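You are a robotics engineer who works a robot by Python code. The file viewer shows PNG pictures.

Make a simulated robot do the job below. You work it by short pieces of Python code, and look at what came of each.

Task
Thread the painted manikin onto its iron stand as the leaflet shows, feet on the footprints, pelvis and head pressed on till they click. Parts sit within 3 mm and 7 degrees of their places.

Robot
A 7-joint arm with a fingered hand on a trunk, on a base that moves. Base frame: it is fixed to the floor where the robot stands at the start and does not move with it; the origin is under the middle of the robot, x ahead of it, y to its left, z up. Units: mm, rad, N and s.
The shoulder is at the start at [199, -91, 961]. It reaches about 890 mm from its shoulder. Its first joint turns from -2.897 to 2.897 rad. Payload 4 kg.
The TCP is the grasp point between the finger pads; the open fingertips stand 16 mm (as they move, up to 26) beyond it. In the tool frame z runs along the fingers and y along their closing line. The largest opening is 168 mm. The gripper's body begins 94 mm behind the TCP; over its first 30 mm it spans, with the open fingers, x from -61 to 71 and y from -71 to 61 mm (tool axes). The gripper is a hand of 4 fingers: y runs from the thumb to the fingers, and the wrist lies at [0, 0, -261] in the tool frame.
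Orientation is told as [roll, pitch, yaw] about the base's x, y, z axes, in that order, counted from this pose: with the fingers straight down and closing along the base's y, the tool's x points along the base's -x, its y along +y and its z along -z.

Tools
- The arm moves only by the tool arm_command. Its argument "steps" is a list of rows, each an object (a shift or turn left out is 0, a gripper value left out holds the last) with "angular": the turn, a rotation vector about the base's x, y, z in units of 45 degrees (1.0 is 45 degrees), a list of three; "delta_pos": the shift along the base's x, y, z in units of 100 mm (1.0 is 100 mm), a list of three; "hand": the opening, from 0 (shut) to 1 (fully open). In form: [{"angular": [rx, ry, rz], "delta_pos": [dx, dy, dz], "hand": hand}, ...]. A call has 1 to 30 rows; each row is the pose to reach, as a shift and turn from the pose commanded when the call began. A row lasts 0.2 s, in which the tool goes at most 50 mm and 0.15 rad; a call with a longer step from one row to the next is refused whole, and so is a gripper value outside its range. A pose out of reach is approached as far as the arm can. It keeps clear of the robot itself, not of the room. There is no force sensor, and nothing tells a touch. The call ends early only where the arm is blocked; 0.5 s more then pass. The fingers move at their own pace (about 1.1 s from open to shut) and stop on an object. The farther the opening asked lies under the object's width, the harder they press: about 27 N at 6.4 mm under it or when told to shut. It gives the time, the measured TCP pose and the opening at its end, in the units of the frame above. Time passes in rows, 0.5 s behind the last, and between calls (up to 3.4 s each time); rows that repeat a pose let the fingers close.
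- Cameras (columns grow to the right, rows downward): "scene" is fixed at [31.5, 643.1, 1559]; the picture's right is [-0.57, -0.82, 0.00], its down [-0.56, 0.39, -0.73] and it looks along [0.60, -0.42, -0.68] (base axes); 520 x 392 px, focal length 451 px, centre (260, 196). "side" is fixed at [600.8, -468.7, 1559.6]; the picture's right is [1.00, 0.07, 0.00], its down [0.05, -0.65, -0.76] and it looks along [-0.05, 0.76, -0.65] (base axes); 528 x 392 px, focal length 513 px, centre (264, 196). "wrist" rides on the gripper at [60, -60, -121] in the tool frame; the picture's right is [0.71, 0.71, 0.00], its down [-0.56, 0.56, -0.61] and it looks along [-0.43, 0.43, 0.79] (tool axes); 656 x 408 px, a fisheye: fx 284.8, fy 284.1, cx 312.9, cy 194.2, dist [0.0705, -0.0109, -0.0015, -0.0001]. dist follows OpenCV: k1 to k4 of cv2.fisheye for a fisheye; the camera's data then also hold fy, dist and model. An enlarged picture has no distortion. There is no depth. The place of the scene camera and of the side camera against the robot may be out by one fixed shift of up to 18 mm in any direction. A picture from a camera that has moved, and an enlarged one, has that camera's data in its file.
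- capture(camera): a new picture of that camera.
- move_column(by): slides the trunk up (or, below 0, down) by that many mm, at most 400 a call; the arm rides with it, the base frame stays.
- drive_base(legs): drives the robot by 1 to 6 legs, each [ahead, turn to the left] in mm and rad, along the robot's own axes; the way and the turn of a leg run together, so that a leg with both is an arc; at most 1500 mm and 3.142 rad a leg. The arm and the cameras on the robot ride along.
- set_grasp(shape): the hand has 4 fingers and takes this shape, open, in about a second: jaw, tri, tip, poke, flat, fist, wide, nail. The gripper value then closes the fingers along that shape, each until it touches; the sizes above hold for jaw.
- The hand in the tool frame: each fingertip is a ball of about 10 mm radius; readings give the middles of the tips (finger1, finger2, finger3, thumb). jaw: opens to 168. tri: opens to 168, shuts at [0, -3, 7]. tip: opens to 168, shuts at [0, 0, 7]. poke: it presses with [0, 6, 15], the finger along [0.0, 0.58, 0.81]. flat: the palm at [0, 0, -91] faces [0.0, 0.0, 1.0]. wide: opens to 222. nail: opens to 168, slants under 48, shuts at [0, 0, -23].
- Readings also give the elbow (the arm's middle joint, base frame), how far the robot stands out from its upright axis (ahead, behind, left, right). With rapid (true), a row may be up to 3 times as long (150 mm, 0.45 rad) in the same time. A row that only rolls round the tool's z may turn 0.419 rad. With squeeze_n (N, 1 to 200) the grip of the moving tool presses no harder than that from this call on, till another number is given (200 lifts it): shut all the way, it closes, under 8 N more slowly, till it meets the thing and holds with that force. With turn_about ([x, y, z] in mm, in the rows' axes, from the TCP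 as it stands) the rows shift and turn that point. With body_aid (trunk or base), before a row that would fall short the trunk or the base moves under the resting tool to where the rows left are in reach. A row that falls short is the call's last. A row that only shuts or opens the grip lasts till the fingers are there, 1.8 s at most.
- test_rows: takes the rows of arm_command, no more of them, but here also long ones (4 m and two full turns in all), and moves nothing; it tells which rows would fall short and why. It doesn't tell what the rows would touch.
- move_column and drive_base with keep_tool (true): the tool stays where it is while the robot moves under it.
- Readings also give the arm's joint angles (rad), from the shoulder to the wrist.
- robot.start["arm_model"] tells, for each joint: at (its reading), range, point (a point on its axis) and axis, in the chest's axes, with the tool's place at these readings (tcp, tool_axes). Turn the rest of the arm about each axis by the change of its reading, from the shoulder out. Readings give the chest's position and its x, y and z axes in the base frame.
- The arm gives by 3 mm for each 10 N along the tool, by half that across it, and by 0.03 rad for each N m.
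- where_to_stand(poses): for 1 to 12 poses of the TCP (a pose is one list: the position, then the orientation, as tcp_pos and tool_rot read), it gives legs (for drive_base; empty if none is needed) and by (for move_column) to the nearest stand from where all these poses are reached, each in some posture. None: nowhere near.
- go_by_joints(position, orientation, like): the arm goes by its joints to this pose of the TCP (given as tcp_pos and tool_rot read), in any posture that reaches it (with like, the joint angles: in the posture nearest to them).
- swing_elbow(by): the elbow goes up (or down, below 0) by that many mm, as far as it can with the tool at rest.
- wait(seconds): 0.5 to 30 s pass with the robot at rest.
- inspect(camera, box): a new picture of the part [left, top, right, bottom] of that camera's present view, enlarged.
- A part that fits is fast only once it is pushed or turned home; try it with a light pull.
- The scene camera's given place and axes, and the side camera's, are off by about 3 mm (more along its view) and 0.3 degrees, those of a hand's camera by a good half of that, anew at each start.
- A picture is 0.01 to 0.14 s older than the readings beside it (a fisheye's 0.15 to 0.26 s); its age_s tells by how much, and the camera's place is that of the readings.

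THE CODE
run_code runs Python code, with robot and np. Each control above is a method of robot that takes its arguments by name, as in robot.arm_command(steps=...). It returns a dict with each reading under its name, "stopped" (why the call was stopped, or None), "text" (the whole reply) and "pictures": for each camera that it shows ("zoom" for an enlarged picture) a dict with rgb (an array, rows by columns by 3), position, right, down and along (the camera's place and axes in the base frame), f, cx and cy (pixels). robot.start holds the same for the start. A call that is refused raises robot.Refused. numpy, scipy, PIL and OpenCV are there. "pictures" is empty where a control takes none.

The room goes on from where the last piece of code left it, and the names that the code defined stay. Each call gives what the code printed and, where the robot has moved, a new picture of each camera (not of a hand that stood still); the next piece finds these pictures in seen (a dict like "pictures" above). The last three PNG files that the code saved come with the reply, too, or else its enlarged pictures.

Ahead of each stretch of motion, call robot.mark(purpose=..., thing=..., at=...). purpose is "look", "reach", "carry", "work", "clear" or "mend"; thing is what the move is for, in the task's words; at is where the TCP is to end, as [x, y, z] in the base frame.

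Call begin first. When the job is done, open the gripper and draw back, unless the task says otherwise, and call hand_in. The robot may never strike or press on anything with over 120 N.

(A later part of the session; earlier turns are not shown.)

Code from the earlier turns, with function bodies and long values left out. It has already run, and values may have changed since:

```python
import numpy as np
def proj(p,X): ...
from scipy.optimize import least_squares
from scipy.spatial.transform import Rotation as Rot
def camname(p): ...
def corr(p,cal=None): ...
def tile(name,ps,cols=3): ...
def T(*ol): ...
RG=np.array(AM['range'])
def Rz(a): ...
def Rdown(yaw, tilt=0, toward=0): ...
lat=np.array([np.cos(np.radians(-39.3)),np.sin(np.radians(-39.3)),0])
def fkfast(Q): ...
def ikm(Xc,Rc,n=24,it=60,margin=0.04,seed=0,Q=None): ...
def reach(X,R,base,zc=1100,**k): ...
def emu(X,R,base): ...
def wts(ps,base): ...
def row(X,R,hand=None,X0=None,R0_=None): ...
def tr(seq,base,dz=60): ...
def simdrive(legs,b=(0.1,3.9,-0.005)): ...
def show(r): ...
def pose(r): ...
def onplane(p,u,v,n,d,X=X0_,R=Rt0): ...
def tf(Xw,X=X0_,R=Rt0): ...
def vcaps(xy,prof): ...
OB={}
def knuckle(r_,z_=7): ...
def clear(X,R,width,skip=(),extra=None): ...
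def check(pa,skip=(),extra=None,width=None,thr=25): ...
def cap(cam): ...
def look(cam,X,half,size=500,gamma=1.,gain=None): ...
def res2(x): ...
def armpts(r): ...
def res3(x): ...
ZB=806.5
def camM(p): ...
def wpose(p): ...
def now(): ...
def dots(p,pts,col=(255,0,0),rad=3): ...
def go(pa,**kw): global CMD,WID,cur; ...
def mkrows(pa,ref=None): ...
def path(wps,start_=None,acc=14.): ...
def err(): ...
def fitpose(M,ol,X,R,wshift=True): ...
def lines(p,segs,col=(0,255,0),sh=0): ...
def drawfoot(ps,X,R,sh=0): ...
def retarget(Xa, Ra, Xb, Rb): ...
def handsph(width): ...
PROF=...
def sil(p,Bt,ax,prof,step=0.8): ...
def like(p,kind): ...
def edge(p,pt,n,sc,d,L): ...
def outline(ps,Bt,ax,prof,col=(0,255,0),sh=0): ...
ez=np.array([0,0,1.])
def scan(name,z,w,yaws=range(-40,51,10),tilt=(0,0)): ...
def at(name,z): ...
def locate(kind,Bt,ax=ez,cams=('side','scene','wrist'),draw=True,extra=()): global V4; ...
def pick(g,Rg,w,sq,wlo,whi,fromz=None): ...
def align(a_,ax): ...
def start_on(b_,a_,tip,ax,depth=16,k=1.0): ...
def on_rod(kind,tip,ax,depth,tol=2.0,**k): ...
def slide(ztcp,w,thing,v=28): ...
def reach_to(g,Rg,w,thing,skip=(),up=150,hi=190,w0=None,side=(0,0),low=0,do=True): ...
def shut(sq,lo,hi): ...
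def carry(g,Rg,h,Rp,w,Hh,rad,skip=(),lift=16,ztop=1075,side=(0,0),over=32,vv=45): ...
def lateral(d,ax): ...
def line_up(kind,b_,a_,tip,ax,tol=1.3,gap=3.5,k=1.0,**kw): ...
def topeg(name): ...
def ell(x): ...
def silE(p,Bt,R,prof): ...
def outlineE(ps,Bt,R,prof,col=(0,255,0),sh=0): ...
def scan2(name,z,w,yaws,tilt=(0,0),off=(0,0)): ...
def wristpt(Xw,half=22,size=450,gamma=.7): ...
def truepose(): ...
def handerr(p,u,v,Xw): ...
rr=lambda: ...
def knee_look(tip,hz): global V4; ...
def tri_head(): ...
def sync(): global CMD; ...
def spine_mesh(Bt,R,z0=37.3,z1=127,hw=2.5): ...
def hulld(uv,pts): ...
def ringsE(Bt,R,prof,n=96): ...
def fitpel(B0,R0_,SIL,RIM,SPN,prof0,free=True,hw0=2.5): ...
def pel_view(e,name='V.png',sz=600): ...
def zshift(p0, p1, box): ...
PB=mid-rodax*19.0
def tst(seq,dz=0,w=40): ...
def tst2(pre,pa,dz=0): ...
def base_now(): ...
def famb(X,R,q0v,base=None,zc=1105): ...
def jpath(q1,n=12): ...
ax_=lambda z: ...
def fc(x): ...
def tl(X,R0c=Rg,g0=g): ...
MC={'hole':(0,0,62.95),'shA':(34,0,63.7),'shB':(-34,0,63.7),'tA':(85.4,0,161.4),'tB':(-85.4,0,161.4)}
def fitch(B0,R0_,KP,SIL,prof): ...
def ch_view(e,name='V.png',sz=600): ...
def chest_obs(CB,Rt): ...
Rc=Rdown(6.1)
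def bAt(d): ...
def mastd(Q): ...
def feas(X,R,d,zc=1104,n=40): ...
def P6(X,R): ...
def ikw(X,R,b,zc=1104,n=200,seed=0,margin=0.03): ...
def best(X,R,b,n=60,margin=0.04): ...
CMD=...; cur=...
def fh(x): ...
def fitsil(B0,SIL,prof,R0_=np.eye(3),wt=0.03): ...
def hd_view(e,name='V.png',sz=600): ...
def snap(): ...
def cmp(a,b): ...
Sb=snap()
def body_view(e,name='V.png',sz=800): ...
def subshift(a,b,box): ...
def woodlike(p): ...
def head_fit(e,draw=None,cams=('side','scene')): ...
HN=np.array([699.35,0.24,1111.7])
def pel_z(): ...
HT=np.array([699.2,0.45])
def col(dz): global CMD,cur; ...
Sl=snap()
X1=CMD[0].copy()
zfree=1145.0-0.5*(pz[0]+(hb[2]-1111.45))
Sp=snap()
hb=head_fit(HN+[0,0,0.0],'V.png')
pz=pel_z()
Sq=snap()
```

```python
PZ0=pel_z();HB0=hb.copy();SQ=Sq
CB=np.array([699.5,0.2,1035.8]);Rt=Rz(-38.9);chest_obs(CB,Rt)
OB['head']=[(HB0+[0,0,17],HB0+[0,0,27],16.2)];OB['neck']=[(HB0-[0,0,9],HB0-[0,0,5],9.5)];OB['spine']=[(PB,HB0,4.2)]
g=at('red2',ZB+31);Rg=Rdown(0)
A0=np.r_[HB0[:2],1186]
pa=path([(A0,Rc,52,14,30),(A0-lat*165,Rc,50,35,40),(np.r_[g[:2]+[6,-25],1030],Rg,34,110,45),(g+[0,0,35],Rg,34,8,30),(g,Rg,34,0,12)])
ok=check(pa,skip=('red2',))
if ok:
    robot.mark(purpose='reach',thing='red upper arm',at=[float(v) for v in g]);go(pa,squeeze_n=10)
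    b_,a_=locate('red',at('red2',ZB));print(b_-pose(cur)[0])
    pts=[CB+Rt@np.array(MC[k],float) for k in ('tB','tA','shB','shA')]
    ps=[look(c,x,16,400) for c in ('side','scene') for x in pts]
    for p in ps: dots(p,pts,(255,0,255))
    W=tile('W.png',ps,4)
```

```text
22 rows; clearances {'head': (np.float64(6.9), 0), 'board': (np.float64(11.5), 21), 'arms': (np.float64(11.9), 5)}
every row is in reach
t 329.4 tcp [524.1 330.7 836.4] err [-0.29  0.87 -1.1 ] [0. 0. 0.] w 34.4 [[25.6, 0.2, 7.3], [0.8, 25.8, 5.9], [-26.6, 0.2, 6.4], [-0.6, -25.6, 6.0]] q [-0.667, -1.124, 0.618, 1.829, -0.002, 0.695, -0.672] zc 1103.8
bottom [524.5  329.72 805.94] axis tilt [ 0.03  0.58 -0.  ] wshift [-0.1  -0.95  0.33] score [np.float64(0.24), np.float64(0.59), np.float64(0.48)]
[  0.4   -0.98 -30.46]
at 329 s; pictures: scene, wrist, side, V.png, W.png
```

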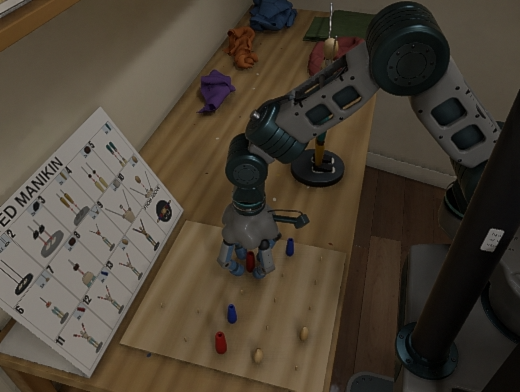

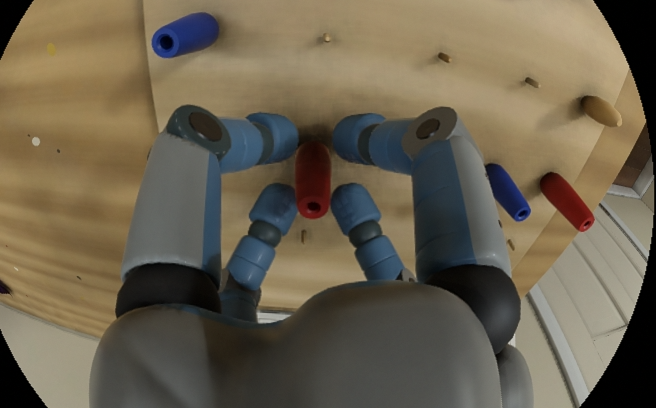

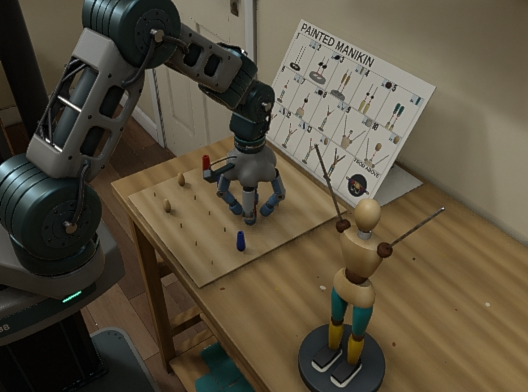

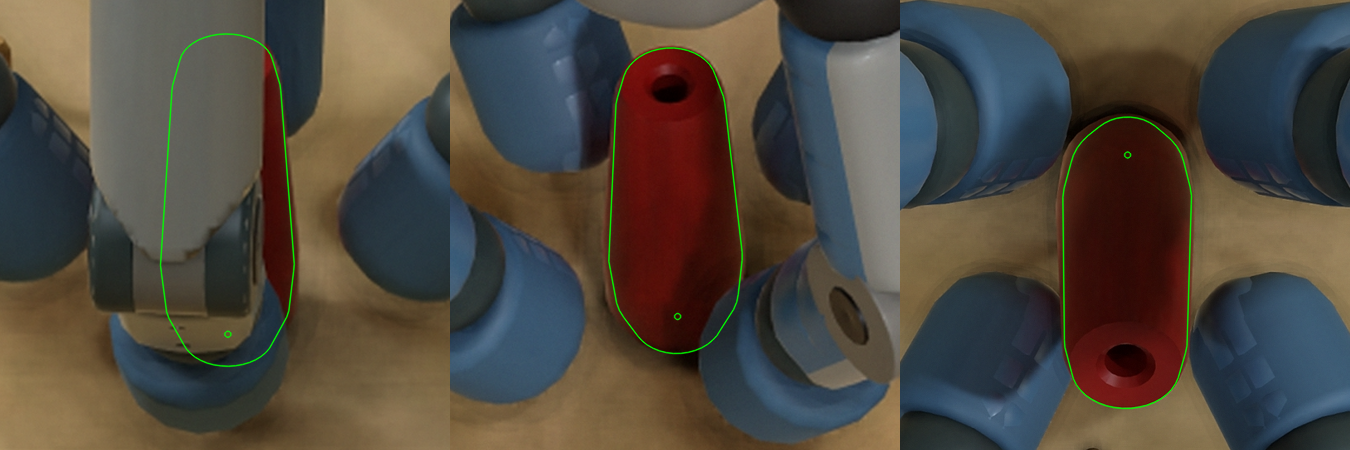

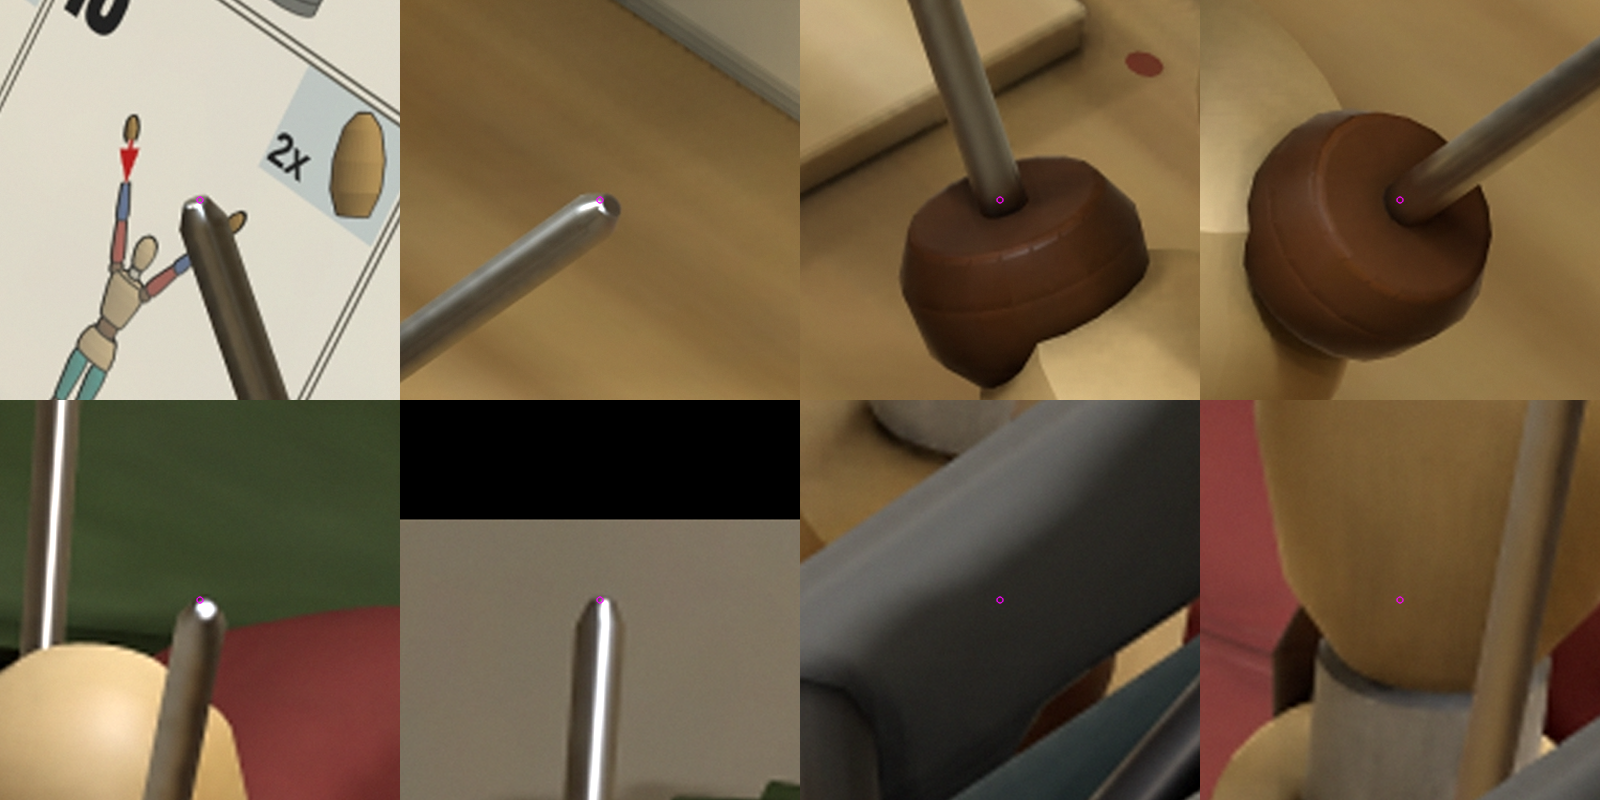

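```python
tipL=T((W[0],196,203),(W[4],206,607));tipR=T((W[1],609,204),(W[5],603,598));print(tipL,tipR)
shL=CB+Rt@np.array(MC['shB'],float)+[0.1,-0.1,-0.2];shR=CB+Rt@np.array(MC['shA'],float)+[0.3,-0.3,0]
axL=(tipL-shL)/np.linalg.norm(tipL-shL);axR=(tipR-shR)/np.linalg.norm(tipR-shR)
def ta(a): return np.degrees(np.arccos(a[2])),np.degrees(np.arctan2(a[1],a[0]))
print(ta(axL),ta(axR),np.linalg.norm(tipL-shL))
def jm(Q): return np.minimum(Q-RG[:,0],RG[:,1]-Q)[:,:6].min(1)
bN=base_now();print(bN)
for tl_ in (27.75,26,24):
  for hv in (36,10):
    Q,E=ikw(tipL+axL*hv,Rdown(6.1,tl_,141.1),bN,n=300,margin=0.0);k=(E<.5);Q=Q[k];m=mastd(Q);Q=Q[m>100]
    for sg in (-1,1):
        q=Q[Q[:,4]*sg>0]
        if len(q): j=jm(q).argmax();print(tl_,hv,q[j].round(2),'margin',jm(q)[j].round(3),'mast',mastd(q[j:j+1]).round())
```

```text
[ 632.61   53.67 1196.86] [ 766.44  -54.04 1197.21]
(np.float64(27.954776009286466), np.float64(141.51069868790057)) (np.float64(27.899707387209826), np.float64(-39.049687569979085)) 110.44750654676741
(79.7, 105.6, np.float64(-51.16513110518252))
27.75 36 [-0.42 -0.77  0.24  0.98 -1.43  1.97 -0.02] margin 0.036 mast [290.]
27.75 10 [-0.19 -1.04  0.4   0.84 -1.44  1.98  0.03] margin 0.025 mast [313.]
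27.75 10 [-1.68  0.73  0.06  1.36  0.98  1.18 -2.62] margin 0.484 mast [104.]
26 36 [-0.47 -0.68  0.22  1.01 -1.39  1.94 -0.09] margin 0.069 mast [285.]
26 10 [-0.23 -0.98  0.38  0.86 -1.41  1.95 -0.02] margin 0.055 mast [311.]
26 10 [-1.7   0.76  0.12  1.26  1.08  1.23 -2.73] margin 0.391 mast [102.]
24 36 [-0.54 -0.56  0.18  1.04 -1.35  1.9  -0.18] margin 0.108 mast [277.]
24 10 [-0.28 -0.89  0.35  0.9  -1.37  1.92 -0.08] margin 0.09 mast [306.]
24 10 [-1.55  0.53  0.15  1.2   1.32  1.26 -2.91] margin 0.148 mast [127.]
at 329 s; pictures: none, as the robot has not moved
```

```python
def leanR(ax,tilt,yaw=6.1): return Rdown(yaw,tilt,ta(ax)[1])
exr=np.array([[0,0,z,9.8] for z in (-14,-4,6,16,22)])
def arm_carry(g,Rg,tip,ax,hoff,tilt,yaw,via,gap=6):
    Rp=leanR(ax,tilt,yaw);h=tip+ax*gap+(-Rp[:,2])*hoff;out=np.r_[ax[:2]/np.linalg.norm(ax[:2]),0]
    return path([(g+[0,0,17],Rg,0,0,10),(via,leanR(ax,tilt*.15,yaw),0,110,42),(h+out*45+[0,0,8],Rp,0,35,36),(h+[0,0,5],Rp,0,4,14),(h,Rp,0,0,6)],start_=(g,Rg,0),acc=10),h,Rp
for yaw in (6.1,19):
  for via in ([530,280,1080],[540,240,1130]):
    for tl_ in (26.5,25):
        pc_,h,Rp=arm_carry(g,Rg,tipL,axL,31,tl_,yaw,via)
        pi_=path([(h-axL*32,Rp,0,0,8)],start_=(h,Rp,0))
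        print(yaw,via,tl_,tst2([],(pc_+pi_)[:30]),len(pc_))
print(check(pc_,skip=('red2',),width=17,extra=exr))
```

```text
6.1 [530, 280, 1080] 26.5 0+25 would fall short: row 14, 15, 16, 17, 18, 19, 20, 21 (row 14: joint 5 at its end (1 is at the shoulder); short by 31.0 mm and 0.052 rad; another posture of the arm reaches the last pose; with body_aid the robot looks for a place f 20
6.1 [530, 280, 1080] 25 0+25 would fall short: row 13, 14, 15, 16, 17, 18, 19, 20, 21, 22 (row 13: joint 5 at its end (1 is at the shoulder); short by 6.0 mm and 0.0 rad; another posture of the arm reaches the last pose; with body_aid the robot looks for a pl 20
6.1 [540, 240, 1130] 26.5 0+25 would fall short: row 12, 13, 14, 15, 16, 17, 18, 19, 20, 21, 22 (row 12: joint 5 at its end (1 is at the shoulder); short by 8.0 mm and 0.017 rad; another posture of the arm reaches the last pose; with body_aid the robot looks fo 20
6.1 [540, 240, 1130] 25 0+25 would fall short: row 12, 13, 14, 15, 16, 17, 18, 19, 20, 21, 22, 23 (row 12: joint 5 at its end (1 is at the shoulder); short by 7.0 mm and 0.017 rad; another posture of the arm reaches the last pose; with body_aid the robot look 20
19 [530, 280, 1080] 26.5 0+25 would fall short: row 14, 15, 16, 17, 18, 19, 20, 21, 22, 23 (row 14: joint 5, 7 at its end (1 is at the shoulder); short by 24.0 mm and 0.035 rad; another posture of the arm reaches the last pose; with body_aid the robot looks fo 20
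19 [530, 280, 1080] 25 0+25 would fall short: row 14, 15, 16, 17, 18, 19, 20, 21, 22, 23, 24 (row 14: joint 5, 7 at its end (1 is at the shoulder); short by 36.0 mm and 0.052 rad; another posture of the arm reaches the last pose; with body_aid the robot look 20
19 [540, 240, 1130] 26.5 0+25 would fall short: row 12, 13, 14, 15, 16, 17, 18, 19, 20, 21, 22, 23 (row 12: joint 5 at its end (1 is at the shoulder); short by 8.0 mm and 0.017 rad; another posture of the arm reaches the last pose; with body_aid the robot look 20
19 [540, 240, 1130] 25 0+25 would fall short: row 12, 13, 14, 15, 16, 17, 18, 19, 20, 21, 22, 23, 24 (row 12: joint 5 at its end (1 is at the shoulder); short by 7.0 mm and 0.017 rad; another posture of the arm reaches the last pose; with body_aid the robot  20
20 rows; clearances {'arms': (np.float64(3.0), 19), 'board': (np.float64(5.4), 0)}
would fall short: row 12, 13, 14, 15, 16, 17, 18, 19, 20 (row 12: joint 5 at its end (1 is at the shoulder); short by 7.0 mm and 0.017 rad; another posture of the arm reaches the last pose; with body_aid the robot looks for a place from which the rows are in reach)
False
at 329 s; pictures: scene, wrist, side
```

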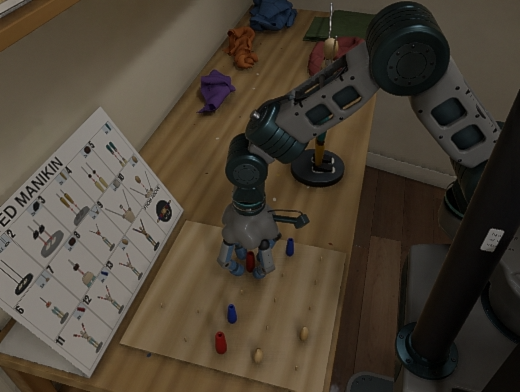

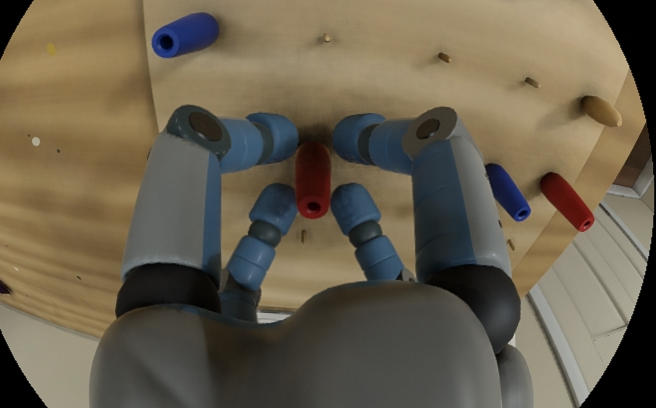

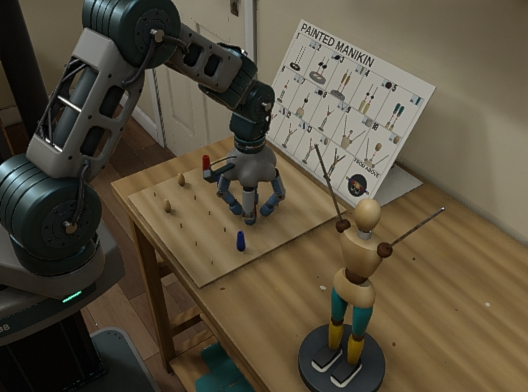

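```python
def arm_carry(g,Rg,tip,ax,hoff,tilt,yaw,via,gap=6,o=40,bl=50):
    Rp=leanR(ax,tilt,yaw);h=tip+ax*gap+(-Rp[:,2])*hoff;out=np.r_[ax[:2]/np.linalg.norm(ax[:2]),0]
    return path([(g+[0,0,17],Rg,0,0,10),(via,leanR(ax,0,yaw),0,bl,42),(h+out*o+[0,0,6],leanR(ax,tilt*(1-o/160),yaw),0,25,30),(h+[0,0,4],Rp,0,3,12),(h,Rp,0,0,6)],start_=(g,Rg,0),acc=10),h,Rp
for via in ([540,200,1190],[550,150,1200],[520,150,1180],[560,220,1170]):
    for o in (20,40):
        pc_,h,Rp=arm_carry(g,Rg,tipL,axL,31,26,6.1,via,o=o)
        pi_=path([(h-axL*32,Rp,0,0,8)],start_=(h,Rp,0))
        print(via,o,len(pc_),tst2([],(pc_+pi_)[:30])[:150])
def q_for(X,R,b,seed,zc=None):
    zc=zc or cur['chest position'][2];Rb=Rz(b[2]);Q,E=ikm(Rb.T@(np.array(X,float)-[b[0],b[1],zc]),Rb.T@R,Q=np.array([seed],float),it=150,margin=0.05);return Q[0],E[0]
pre=h+np.r_[-lat[:2],0]*25+[0,0,6];q1,e_=q_for(pre,Rp,bN,[-0.47,-0.68,0.22,1.01,-1.39,1.94,-0.09]);print(q1,e_)
for x,r,p in jpath(q1):
    c_=clear(x,r,17,skip=('red2','board'),extra=exr);k=min(c_,key=c_.get);print(x.round(),round(np.degrees(np.arccos(min(1,-r[2,2])))),k,round(c_[k]))
```

```text
[540, 200, 1190] 20 21 0+26 every row is in reach
[540, 200, 1190] 40 22 0+27 every row is in reach
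[550, 150, 1200] 20 21 0+26 every row is in reach
[550, 150, 1200] 40 22 0+27 every row is in reach
[520, 150, 1180] 20 21 0+26 every row is in reach
[520, 150, 1180] 40 22 0+27 every row is in reach
[560, 220, 1170] 20 21 0+26 every row is in reach
[560, 220, 1170] 40 22 0+27 every row is in reach
[-0.5  -0.72  0.15  1.06 -1.34  1.96 -0.08] 2.4301554845242284e-13
[523. 329. 839.] 0 board 1
[522. 341. 873.] 5 board 34
[523. 346. 909.] 9 board 71
[526. 342. 948.] 11 blue2 105
[531. 330. 986.] 11 blue2 130
[ 538.  311. 1023.] 11 blue2 156
[ 546.  284. 1059.] 8 arms 172
[ 556.  251. 1093.] 4 arms 147
[ 567.  213. 1126.] 2 arms 113
[ 579.  171. 1160.] 9 arms 72
[ 591.  127. 1196.] 17 arms 48
[ 600.   80. 1236.] 26 arms 25
at 329 s; pictures: scene, wrist, side
```

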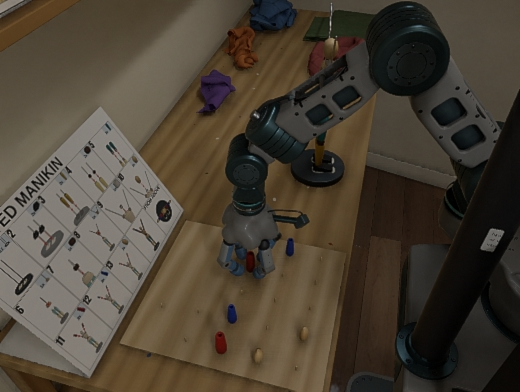

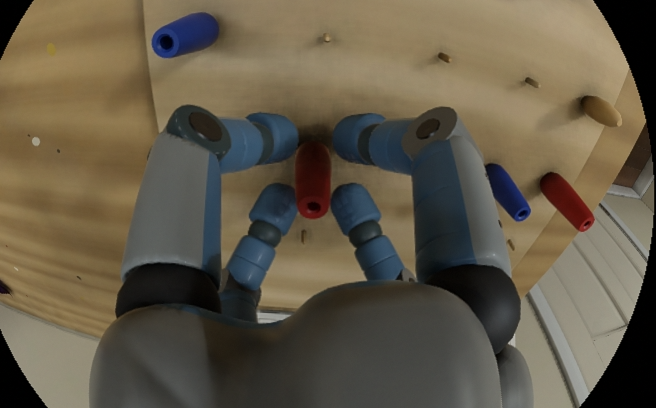

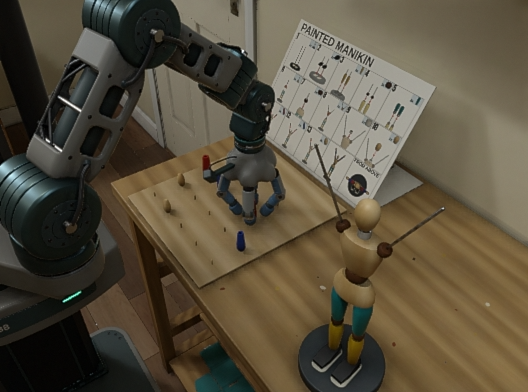

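```python
pc_,h,Rp=arm_carry(g,Rg,tipL,axL,31,26.5,6.1,[545,215,1180],gap=7,o=42)
pi_=path([(h-axL*33,Rp,0,0,8)],start_=(h,Rp,0));t_=tst2([],(pc_+pi_)[:30]);print(t_)
ok=check(pc_,skip=('red2',),width=17,extra=exr) and 'every' in t_
if ok:
    okg=shut(3,8,24);print(rr())
    if okg:
        robot.mark(purpose='carry',thing='red upper arm',at=[float(v) for v in h-axL*32])
        go(pc_);print(rr());topeg('red2')
        b_,a_=locate('red',tipL+axL*7,-Rp[:,2],extra=[tipL]);print(lateral(b_-tipL,axL),(b_-tipL)@axL,ta(a_),(pose(cur)[0]-b_)@a_)
```

```text
0+27 every row is in reach
22 rows; clearances {'arms': (np.float64(4.0), 21), 'board': (np.float64(5.3), 0)}
every row is in reach
t 330.7 tcp [524.4 330.7 836.6] err [ 0.01  0.87 -0.9 ] [0. 0. 0.] w 17.7 [[16.9, 0.4, 7.0], [0.1, 16.9, 5.7], [-18.9, 0.3, 7.1], [-0.1, -18.1, 6.6]] q [-0.665, -1.124, 0.618, 1.829, -0.002, 0.695, -0.674] zc 1103.8
17.701921490961222
t 335.3 tcp [ 619.9   64.1 1229.9] err [ 0.68 -0.22 -0.89] [-0.12 -0.06  0.19] w 18.1 [[16.9, 0.4, 7.0], [-0.2, 18.0, 5.7], [-19.1, 0.1, 6.4], [-0.6, -18.1, 5.9]] q [-0.41, -0.763, 0.236, 0.969, -1.363, 1.953, -0.105] zc 1103.8
18.02901198526324
bottom [ 631.32   54.41 1202.92] axis tilt [-1.48 -0.86 -0.31] wshift [-2.23 -0.48 -1.33] score [np.float64(0.09), np.float64(0.3), np.float64(0.49)]
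[ 0.92 -1.03  0.72] 6.046131657549124 (np.float64(28.100604926345476), np.float64(140.03855123033165)) 30.85022314236047
at 335 s; pictures: scene, wrist, side, V.png
```

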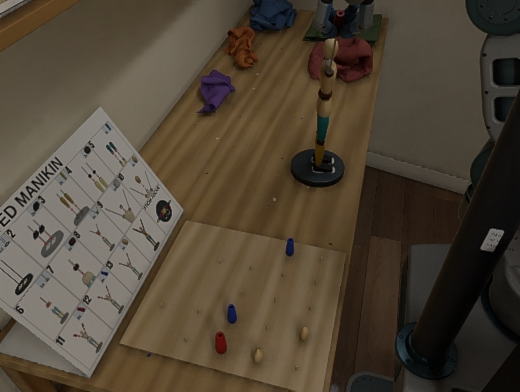

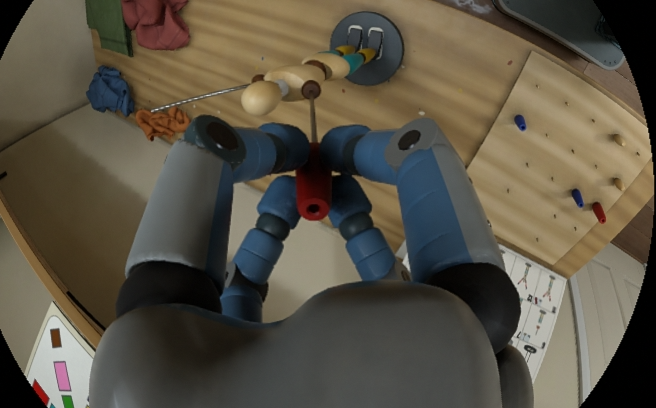

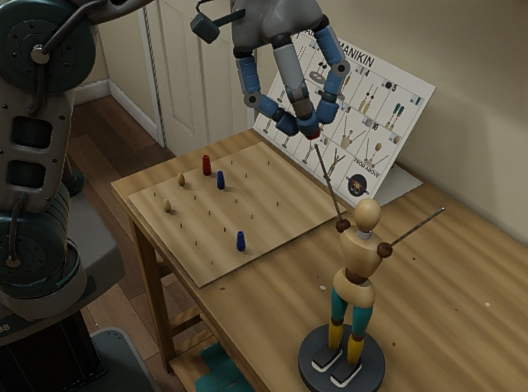

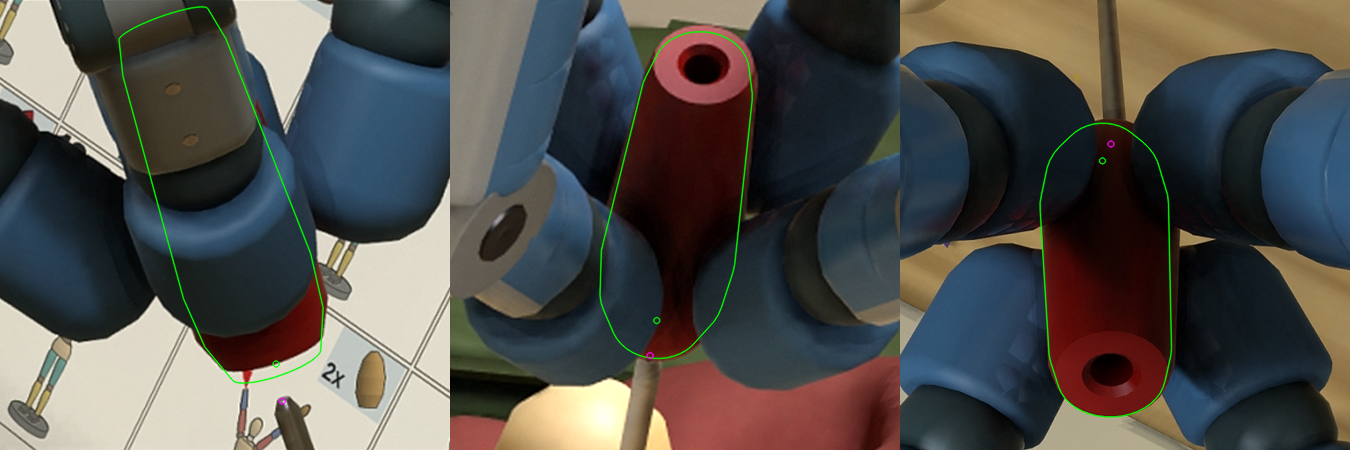

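```python
def big3(c,half=30,name='V.png',cams=('side','scene','wrist')):
    ps=[look(k,c,half if k!='side' else half*.7,620,gamma=.75) if k!='side' else look(k,c-axc*half*.5,half*.7,620,gamma=.75) for k in cams]
    return tile(name,ps,3)
axc=axL;V=big3(tipL+axL*25,34)
```

```text
at 335 s; pictures: V.png
```

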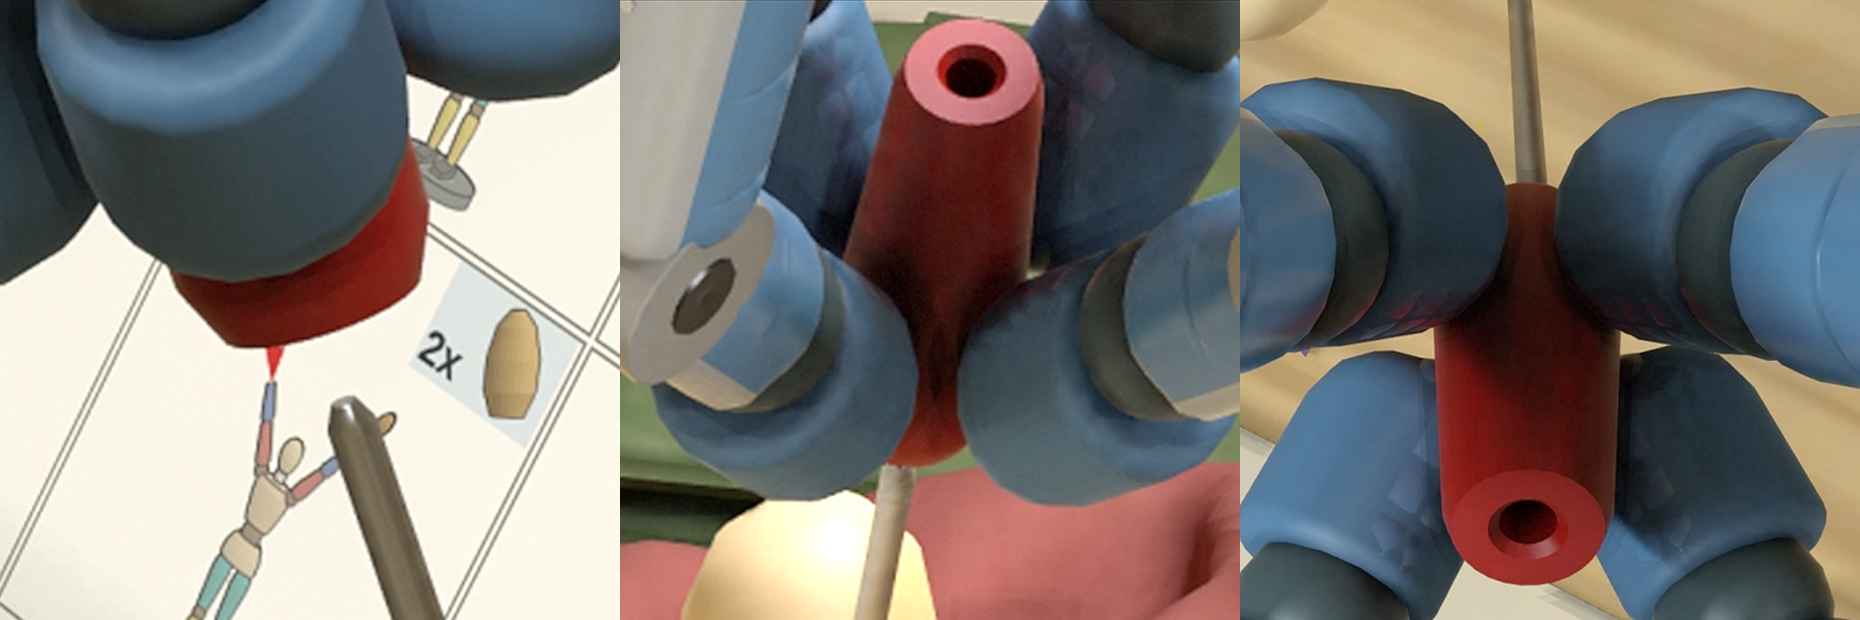

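View /tmp/V.png

```text
The path /tmp/V.png does not exist. Please provide a valid path.
```

```python
axc=axL
cc=np.array([631.3,54.4,1202.9])+axL*22
V2=big3(cc,36)
print([ (p['cx'],p['cy'],p['f']) for p in V])
```

```text
[(np.float64(-465.94253473837176), np.float64(1227.5309874436232), np.float64(8101.510033093716)), (np.float64(-374.56718628161786), np.float64(3127.208707113157), np.float64(7540.480395843506)), (np.float64(1521.4402031457628), np.float64(447.9340024465249), np.float64(1437.130182146976))]
at 335 s; pictures: V.png
```

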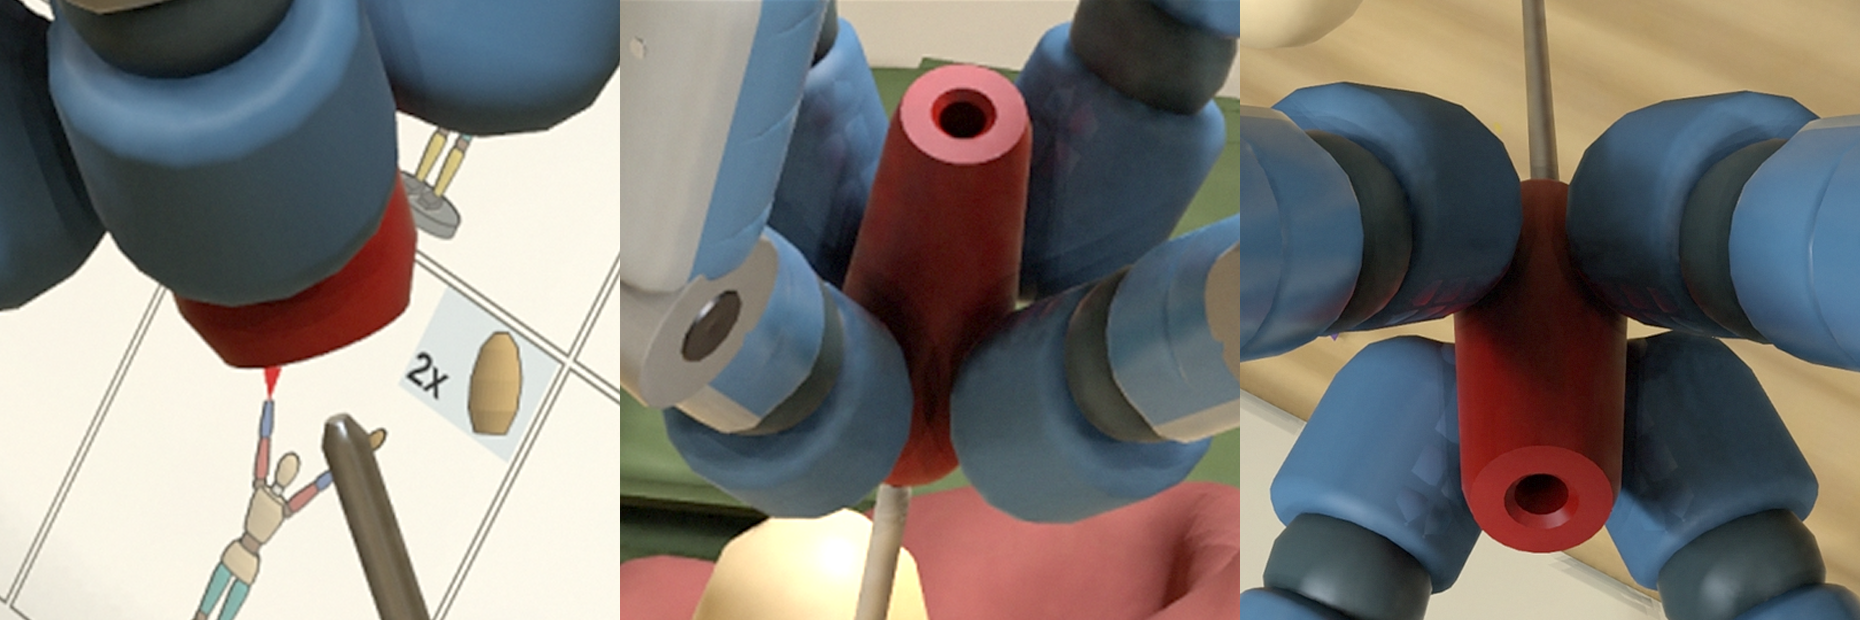

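```python
def fit2(kind,B0,ax,V,SIL,TOP,RODW=None,draw=None,wt=0.02):
    # SIL: {i:pts}, TOP: {i:(u,v)} top hole centre; RODW: points on rod's centre line in the wrist tile (with (tip,ax))
    pr=[(h_,r_,r_) for h_,r_ in PROF[kind]];Hh=pr[-1][0];R0=align(ez,ax/np.linalg.norm(ax))
    def un(x): return B0+x[:3],Rot.from_rotvec(np.radians(R0@[x[3],x[4],0])).as_matrix()@R0
    def f(x):
        Bt,R=un(x);r=[x[5:8]*.2,x[3:5]*wt]
        for i,p in enumerate(V):
            q=corr(p);sh=x[5:8] if camname(p)=='wrist' else 0;sc=p['f']/((Bt-q['position'])@q['along'])
            if i in SIL: r.append(hulld(proj(q,ringsE(Bt-sh,R,pr)),SIL[i])/sc)
            if i in TOP: r.append((proj(q,Bt-sh+R[:,2]*Hh)[0]-TOP[i])/sc*1.5)
            if RODW is not None and camname(p)=='wrist':
                tp,a2,pts=RODW;uv=proj(q,[tp-sh,tp-sh-a2*60]);d=uv[1]-uv[0];d/=np.linalg.norm(d);n=np.array([-d[1],d[0]])
                r.append((np.array(pts)-uv[0])@n/sc)
        return np.concatenate(r)
    s=least_squares(f,np.zeros(8));Bt,R=un(s.x)
    print('bottom',Bt,'axis',ta(R[:,2]),'wshift',s.x[5:8],'rms',np.sqrt((s.fun[5:]**2).mean()).round(2),s.fun[5:].round(1))
    return Bt,R[:,2]
b_,a_=fit2('red',np.array([631.3,54.4,1202.9]),axL,V2,
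 {0:[(224,361),(410,310),(250,367),(300,363),(350,346),(390,325),(174,296),(417,238),(401,172)],1:[(920,486),(845,290),(885,140),(1030,130),(1018,300)],2:[(1455,320),(1461,480),(1627,325),(1622,480),(1545,180)]},
 {1:(963,115),2:(1542,499)},RODW=(tipL,axL,[(1544,170),(1534,10)]))
print(lateral(b_-tipL,axL),(b_-tipL)@axL,np.degrees(np.cross(a_,axL)))
print(proj(corr(V2[0]),[tipL,tipL-axL*20]),proj(corr(V2[1]),[tipL,tipL-axL*20]),proj(corr(V2[2]),[tipL,tipL-axL*30]))
```

```text
bottom [ 630.85   55.84 1203.53] axis (np.float64(26.97690798836717), np.float64(142.5770020847692)) wshift [ 0.6   1.19 -2.97] rms 0.54 [ 0.7  0.7 -0.5 -0.5 -0.5 -0.3  0.9  0.9  0.8  0.7  0.2  0.3  0.4  1.1  0.3 -0.4  0.4  0.5  0.6  0.3 -0.1  0.2  0.2  0.3  0.1]
[0.87 0.07 0.34] 7.173453585039017 [-0.95 -0.5  -0.23]
[[336.63 421.93]
 [411.69 642.11]] [[896.73 480.39]
 [875.65 588.37]] [[1555.09  196.88]
 [1548.48  102.09]]
at 335 s; pictures: none, as the robot has not moved
```

```python
def show3(kind,b_,a_,c,half=36,extra=(),sh=0,cams=('side','scene','wrist')):
    ps=[look(k,c,half if k!='side' else half*.7,620,gamma=.75) if k!='side' else look(k,c-axc*half*.5,half*.7,620,gamma=.75) for k in cams]
    outline(ps,b_,a_,PROF[kind],sh=sh)
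    for p in ps:
        s_=sh if camname(p)=='wrist' else 0
        dots(p,[b_-s_],(0,255,0))
        if len(extra): dots(p,np.array(extra)-s_,(255,0,255))
    return tile('V.png',ps,3)
show3('red',b_,a_,cc,36,extra=[tipL+axL*s for s in (-20,-10,0,7.2)],sh=np.array([0.6,1.19,-2.97]));
```

```text
at 335 s; pictures: V.png
```

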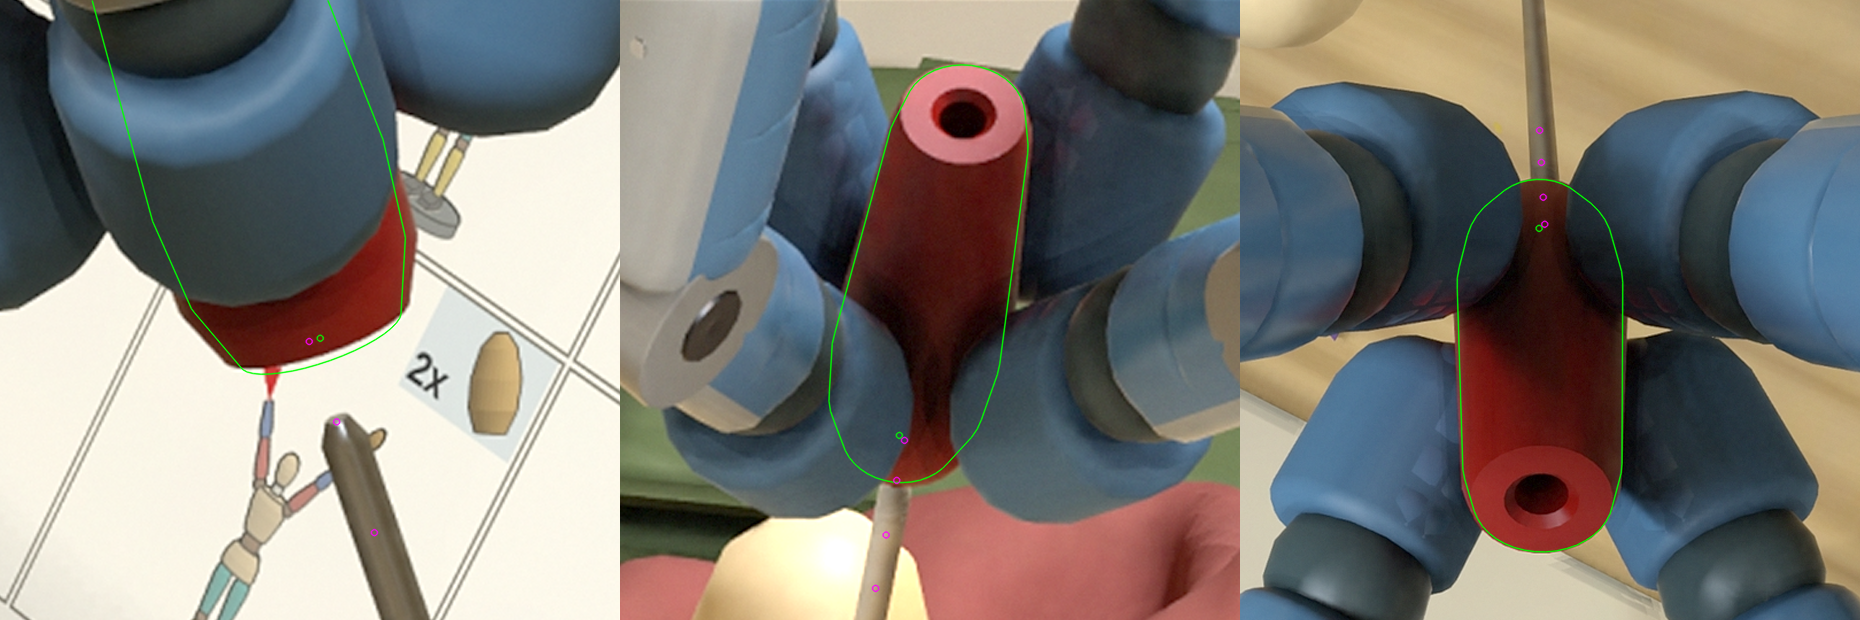

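```python
def ins_path(b_,a_,tip,ax,depth,k=1.0,kl=1.0):
    ax=ax/np.linalg.norm(ax);D=Rot.from_rotvec(Rot.from_matrix(align(a_,ax)).as_rotvec()*k).as_matrix()
    X1=tip+lateral(b_-tip,ax)*(1-kl)+D@(CMD[0]-b_);R1=D@CMD[1];hgt=(b_-tip)@ax
    return path([(X1+ax*min(3,hgt*.5),R1,0,1,5),(X1-ax*5,R1,0,0,4),(X1-ax*depth,R1,0,0,7)],acc=6)
pa=ins_path(b_,a_,tipL,axL,22,k=.8,kl=.8)
print(len(pa),tst([(p[0],p[1]) for p in pa]))
if tst([(p[0],p[1]) for p in pa]).startswith('every'):
    robot.mark(purpose='carry',thing='red upper arm',at=list(map(float,pa[-1][0])))
    go(pa)
    e=tipL-axL*22
    show3('red',e,axL,e+axL*22,40,extra=[tipL+axL*s for s in (-50,-40,-30,0)],sh=np.array([0.6,1.19,-2.97]));print(pel_z())
```

```text
7 every row is in reach
t 337.3 tcp [ 629.5   57.5 1203.1] err [ 0.44  1.35 -1.45] [0.08 0.08 0.06] w 18.1 [[16.9, 0.4, 7.0], [-0.2, 18.0, 5.7], [-19.1, 0.1, 6.4], [-0.6, -18.1, 5.9]] q [-0.148, -1.084, 0.426, 0.799, -1.368, 1.981, -0.038] zc 1100.6
(0.18, -0.35)
at 337 s; pictures: scene, wrist, side, V.png
```

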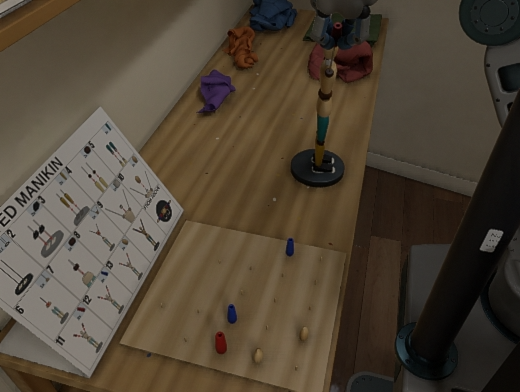

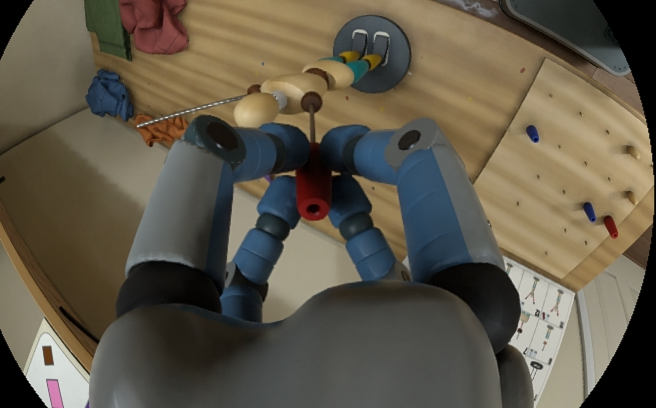

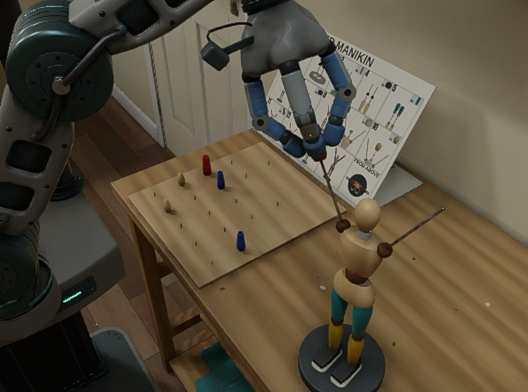

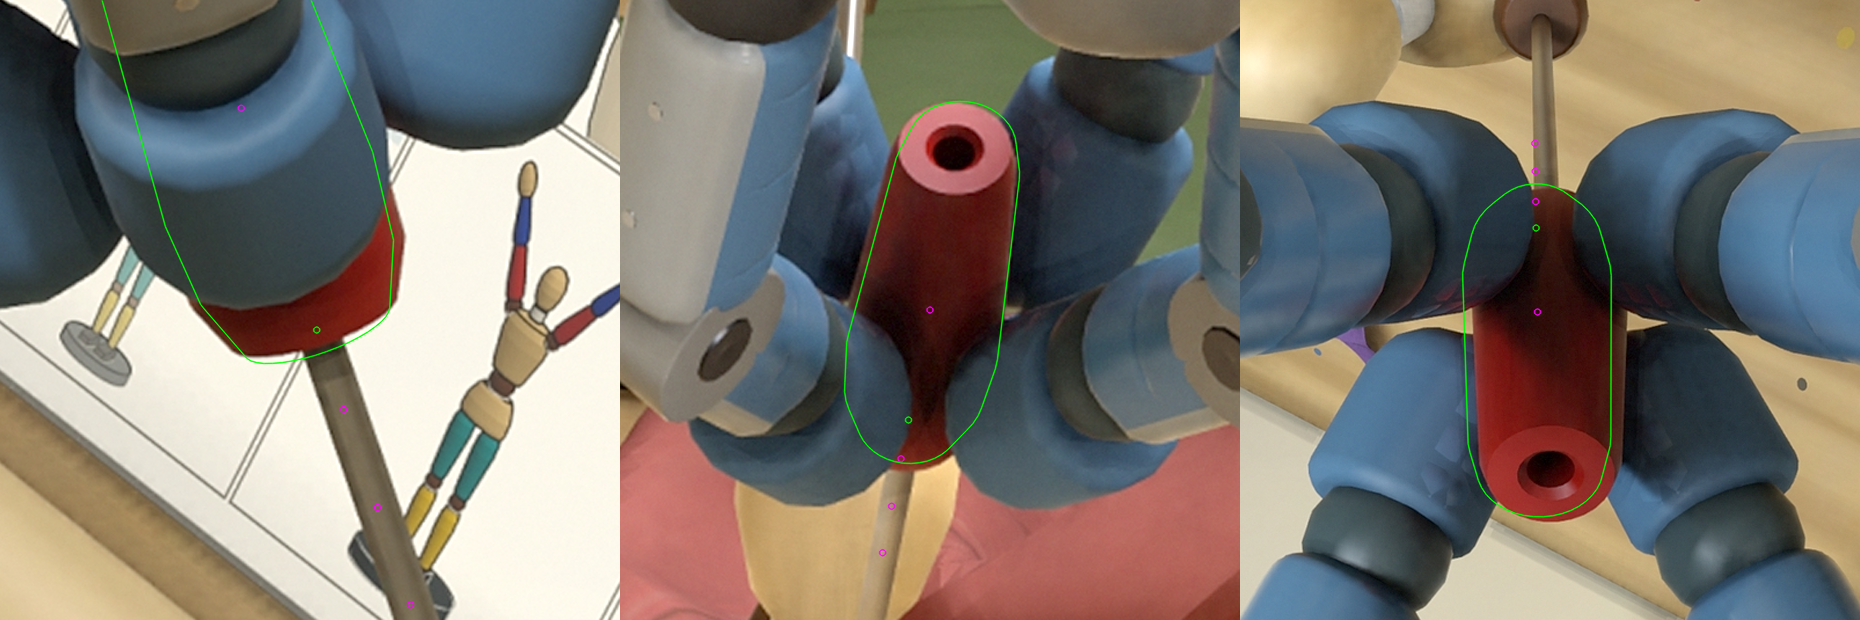

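```python
robot.mark(purpose='clear',thing='red upper arm',at=list(map(float,CMD[0])))
go([(CMD[0],CMD[1],34)])
print(pel_z())
ps=[look(k,shL+axL*50,75,620,gamma=.8) for k in ('side','scene','wrist')];tile('V.png',ps,3);
```

```text
t 338.3 tcp [ 629.2   57.1 1203.4] err [ 0.14  0.95 -1.15] [ 0.08  0.08 -0.06] w 34.3 [[26.7, 0.2, 7.4], [0.8, 26.2, 7.5], [-25.7, 0.3, 8.0], [0.0, -26.4, 7.6]] q [-0.15, -1.082, 0.424, 0.799, -1.368, 1.981, -0.038] zc 1100.5
(0.23, -0.35)
at 338 s; pictures: scene, wrist, side, V.png
```

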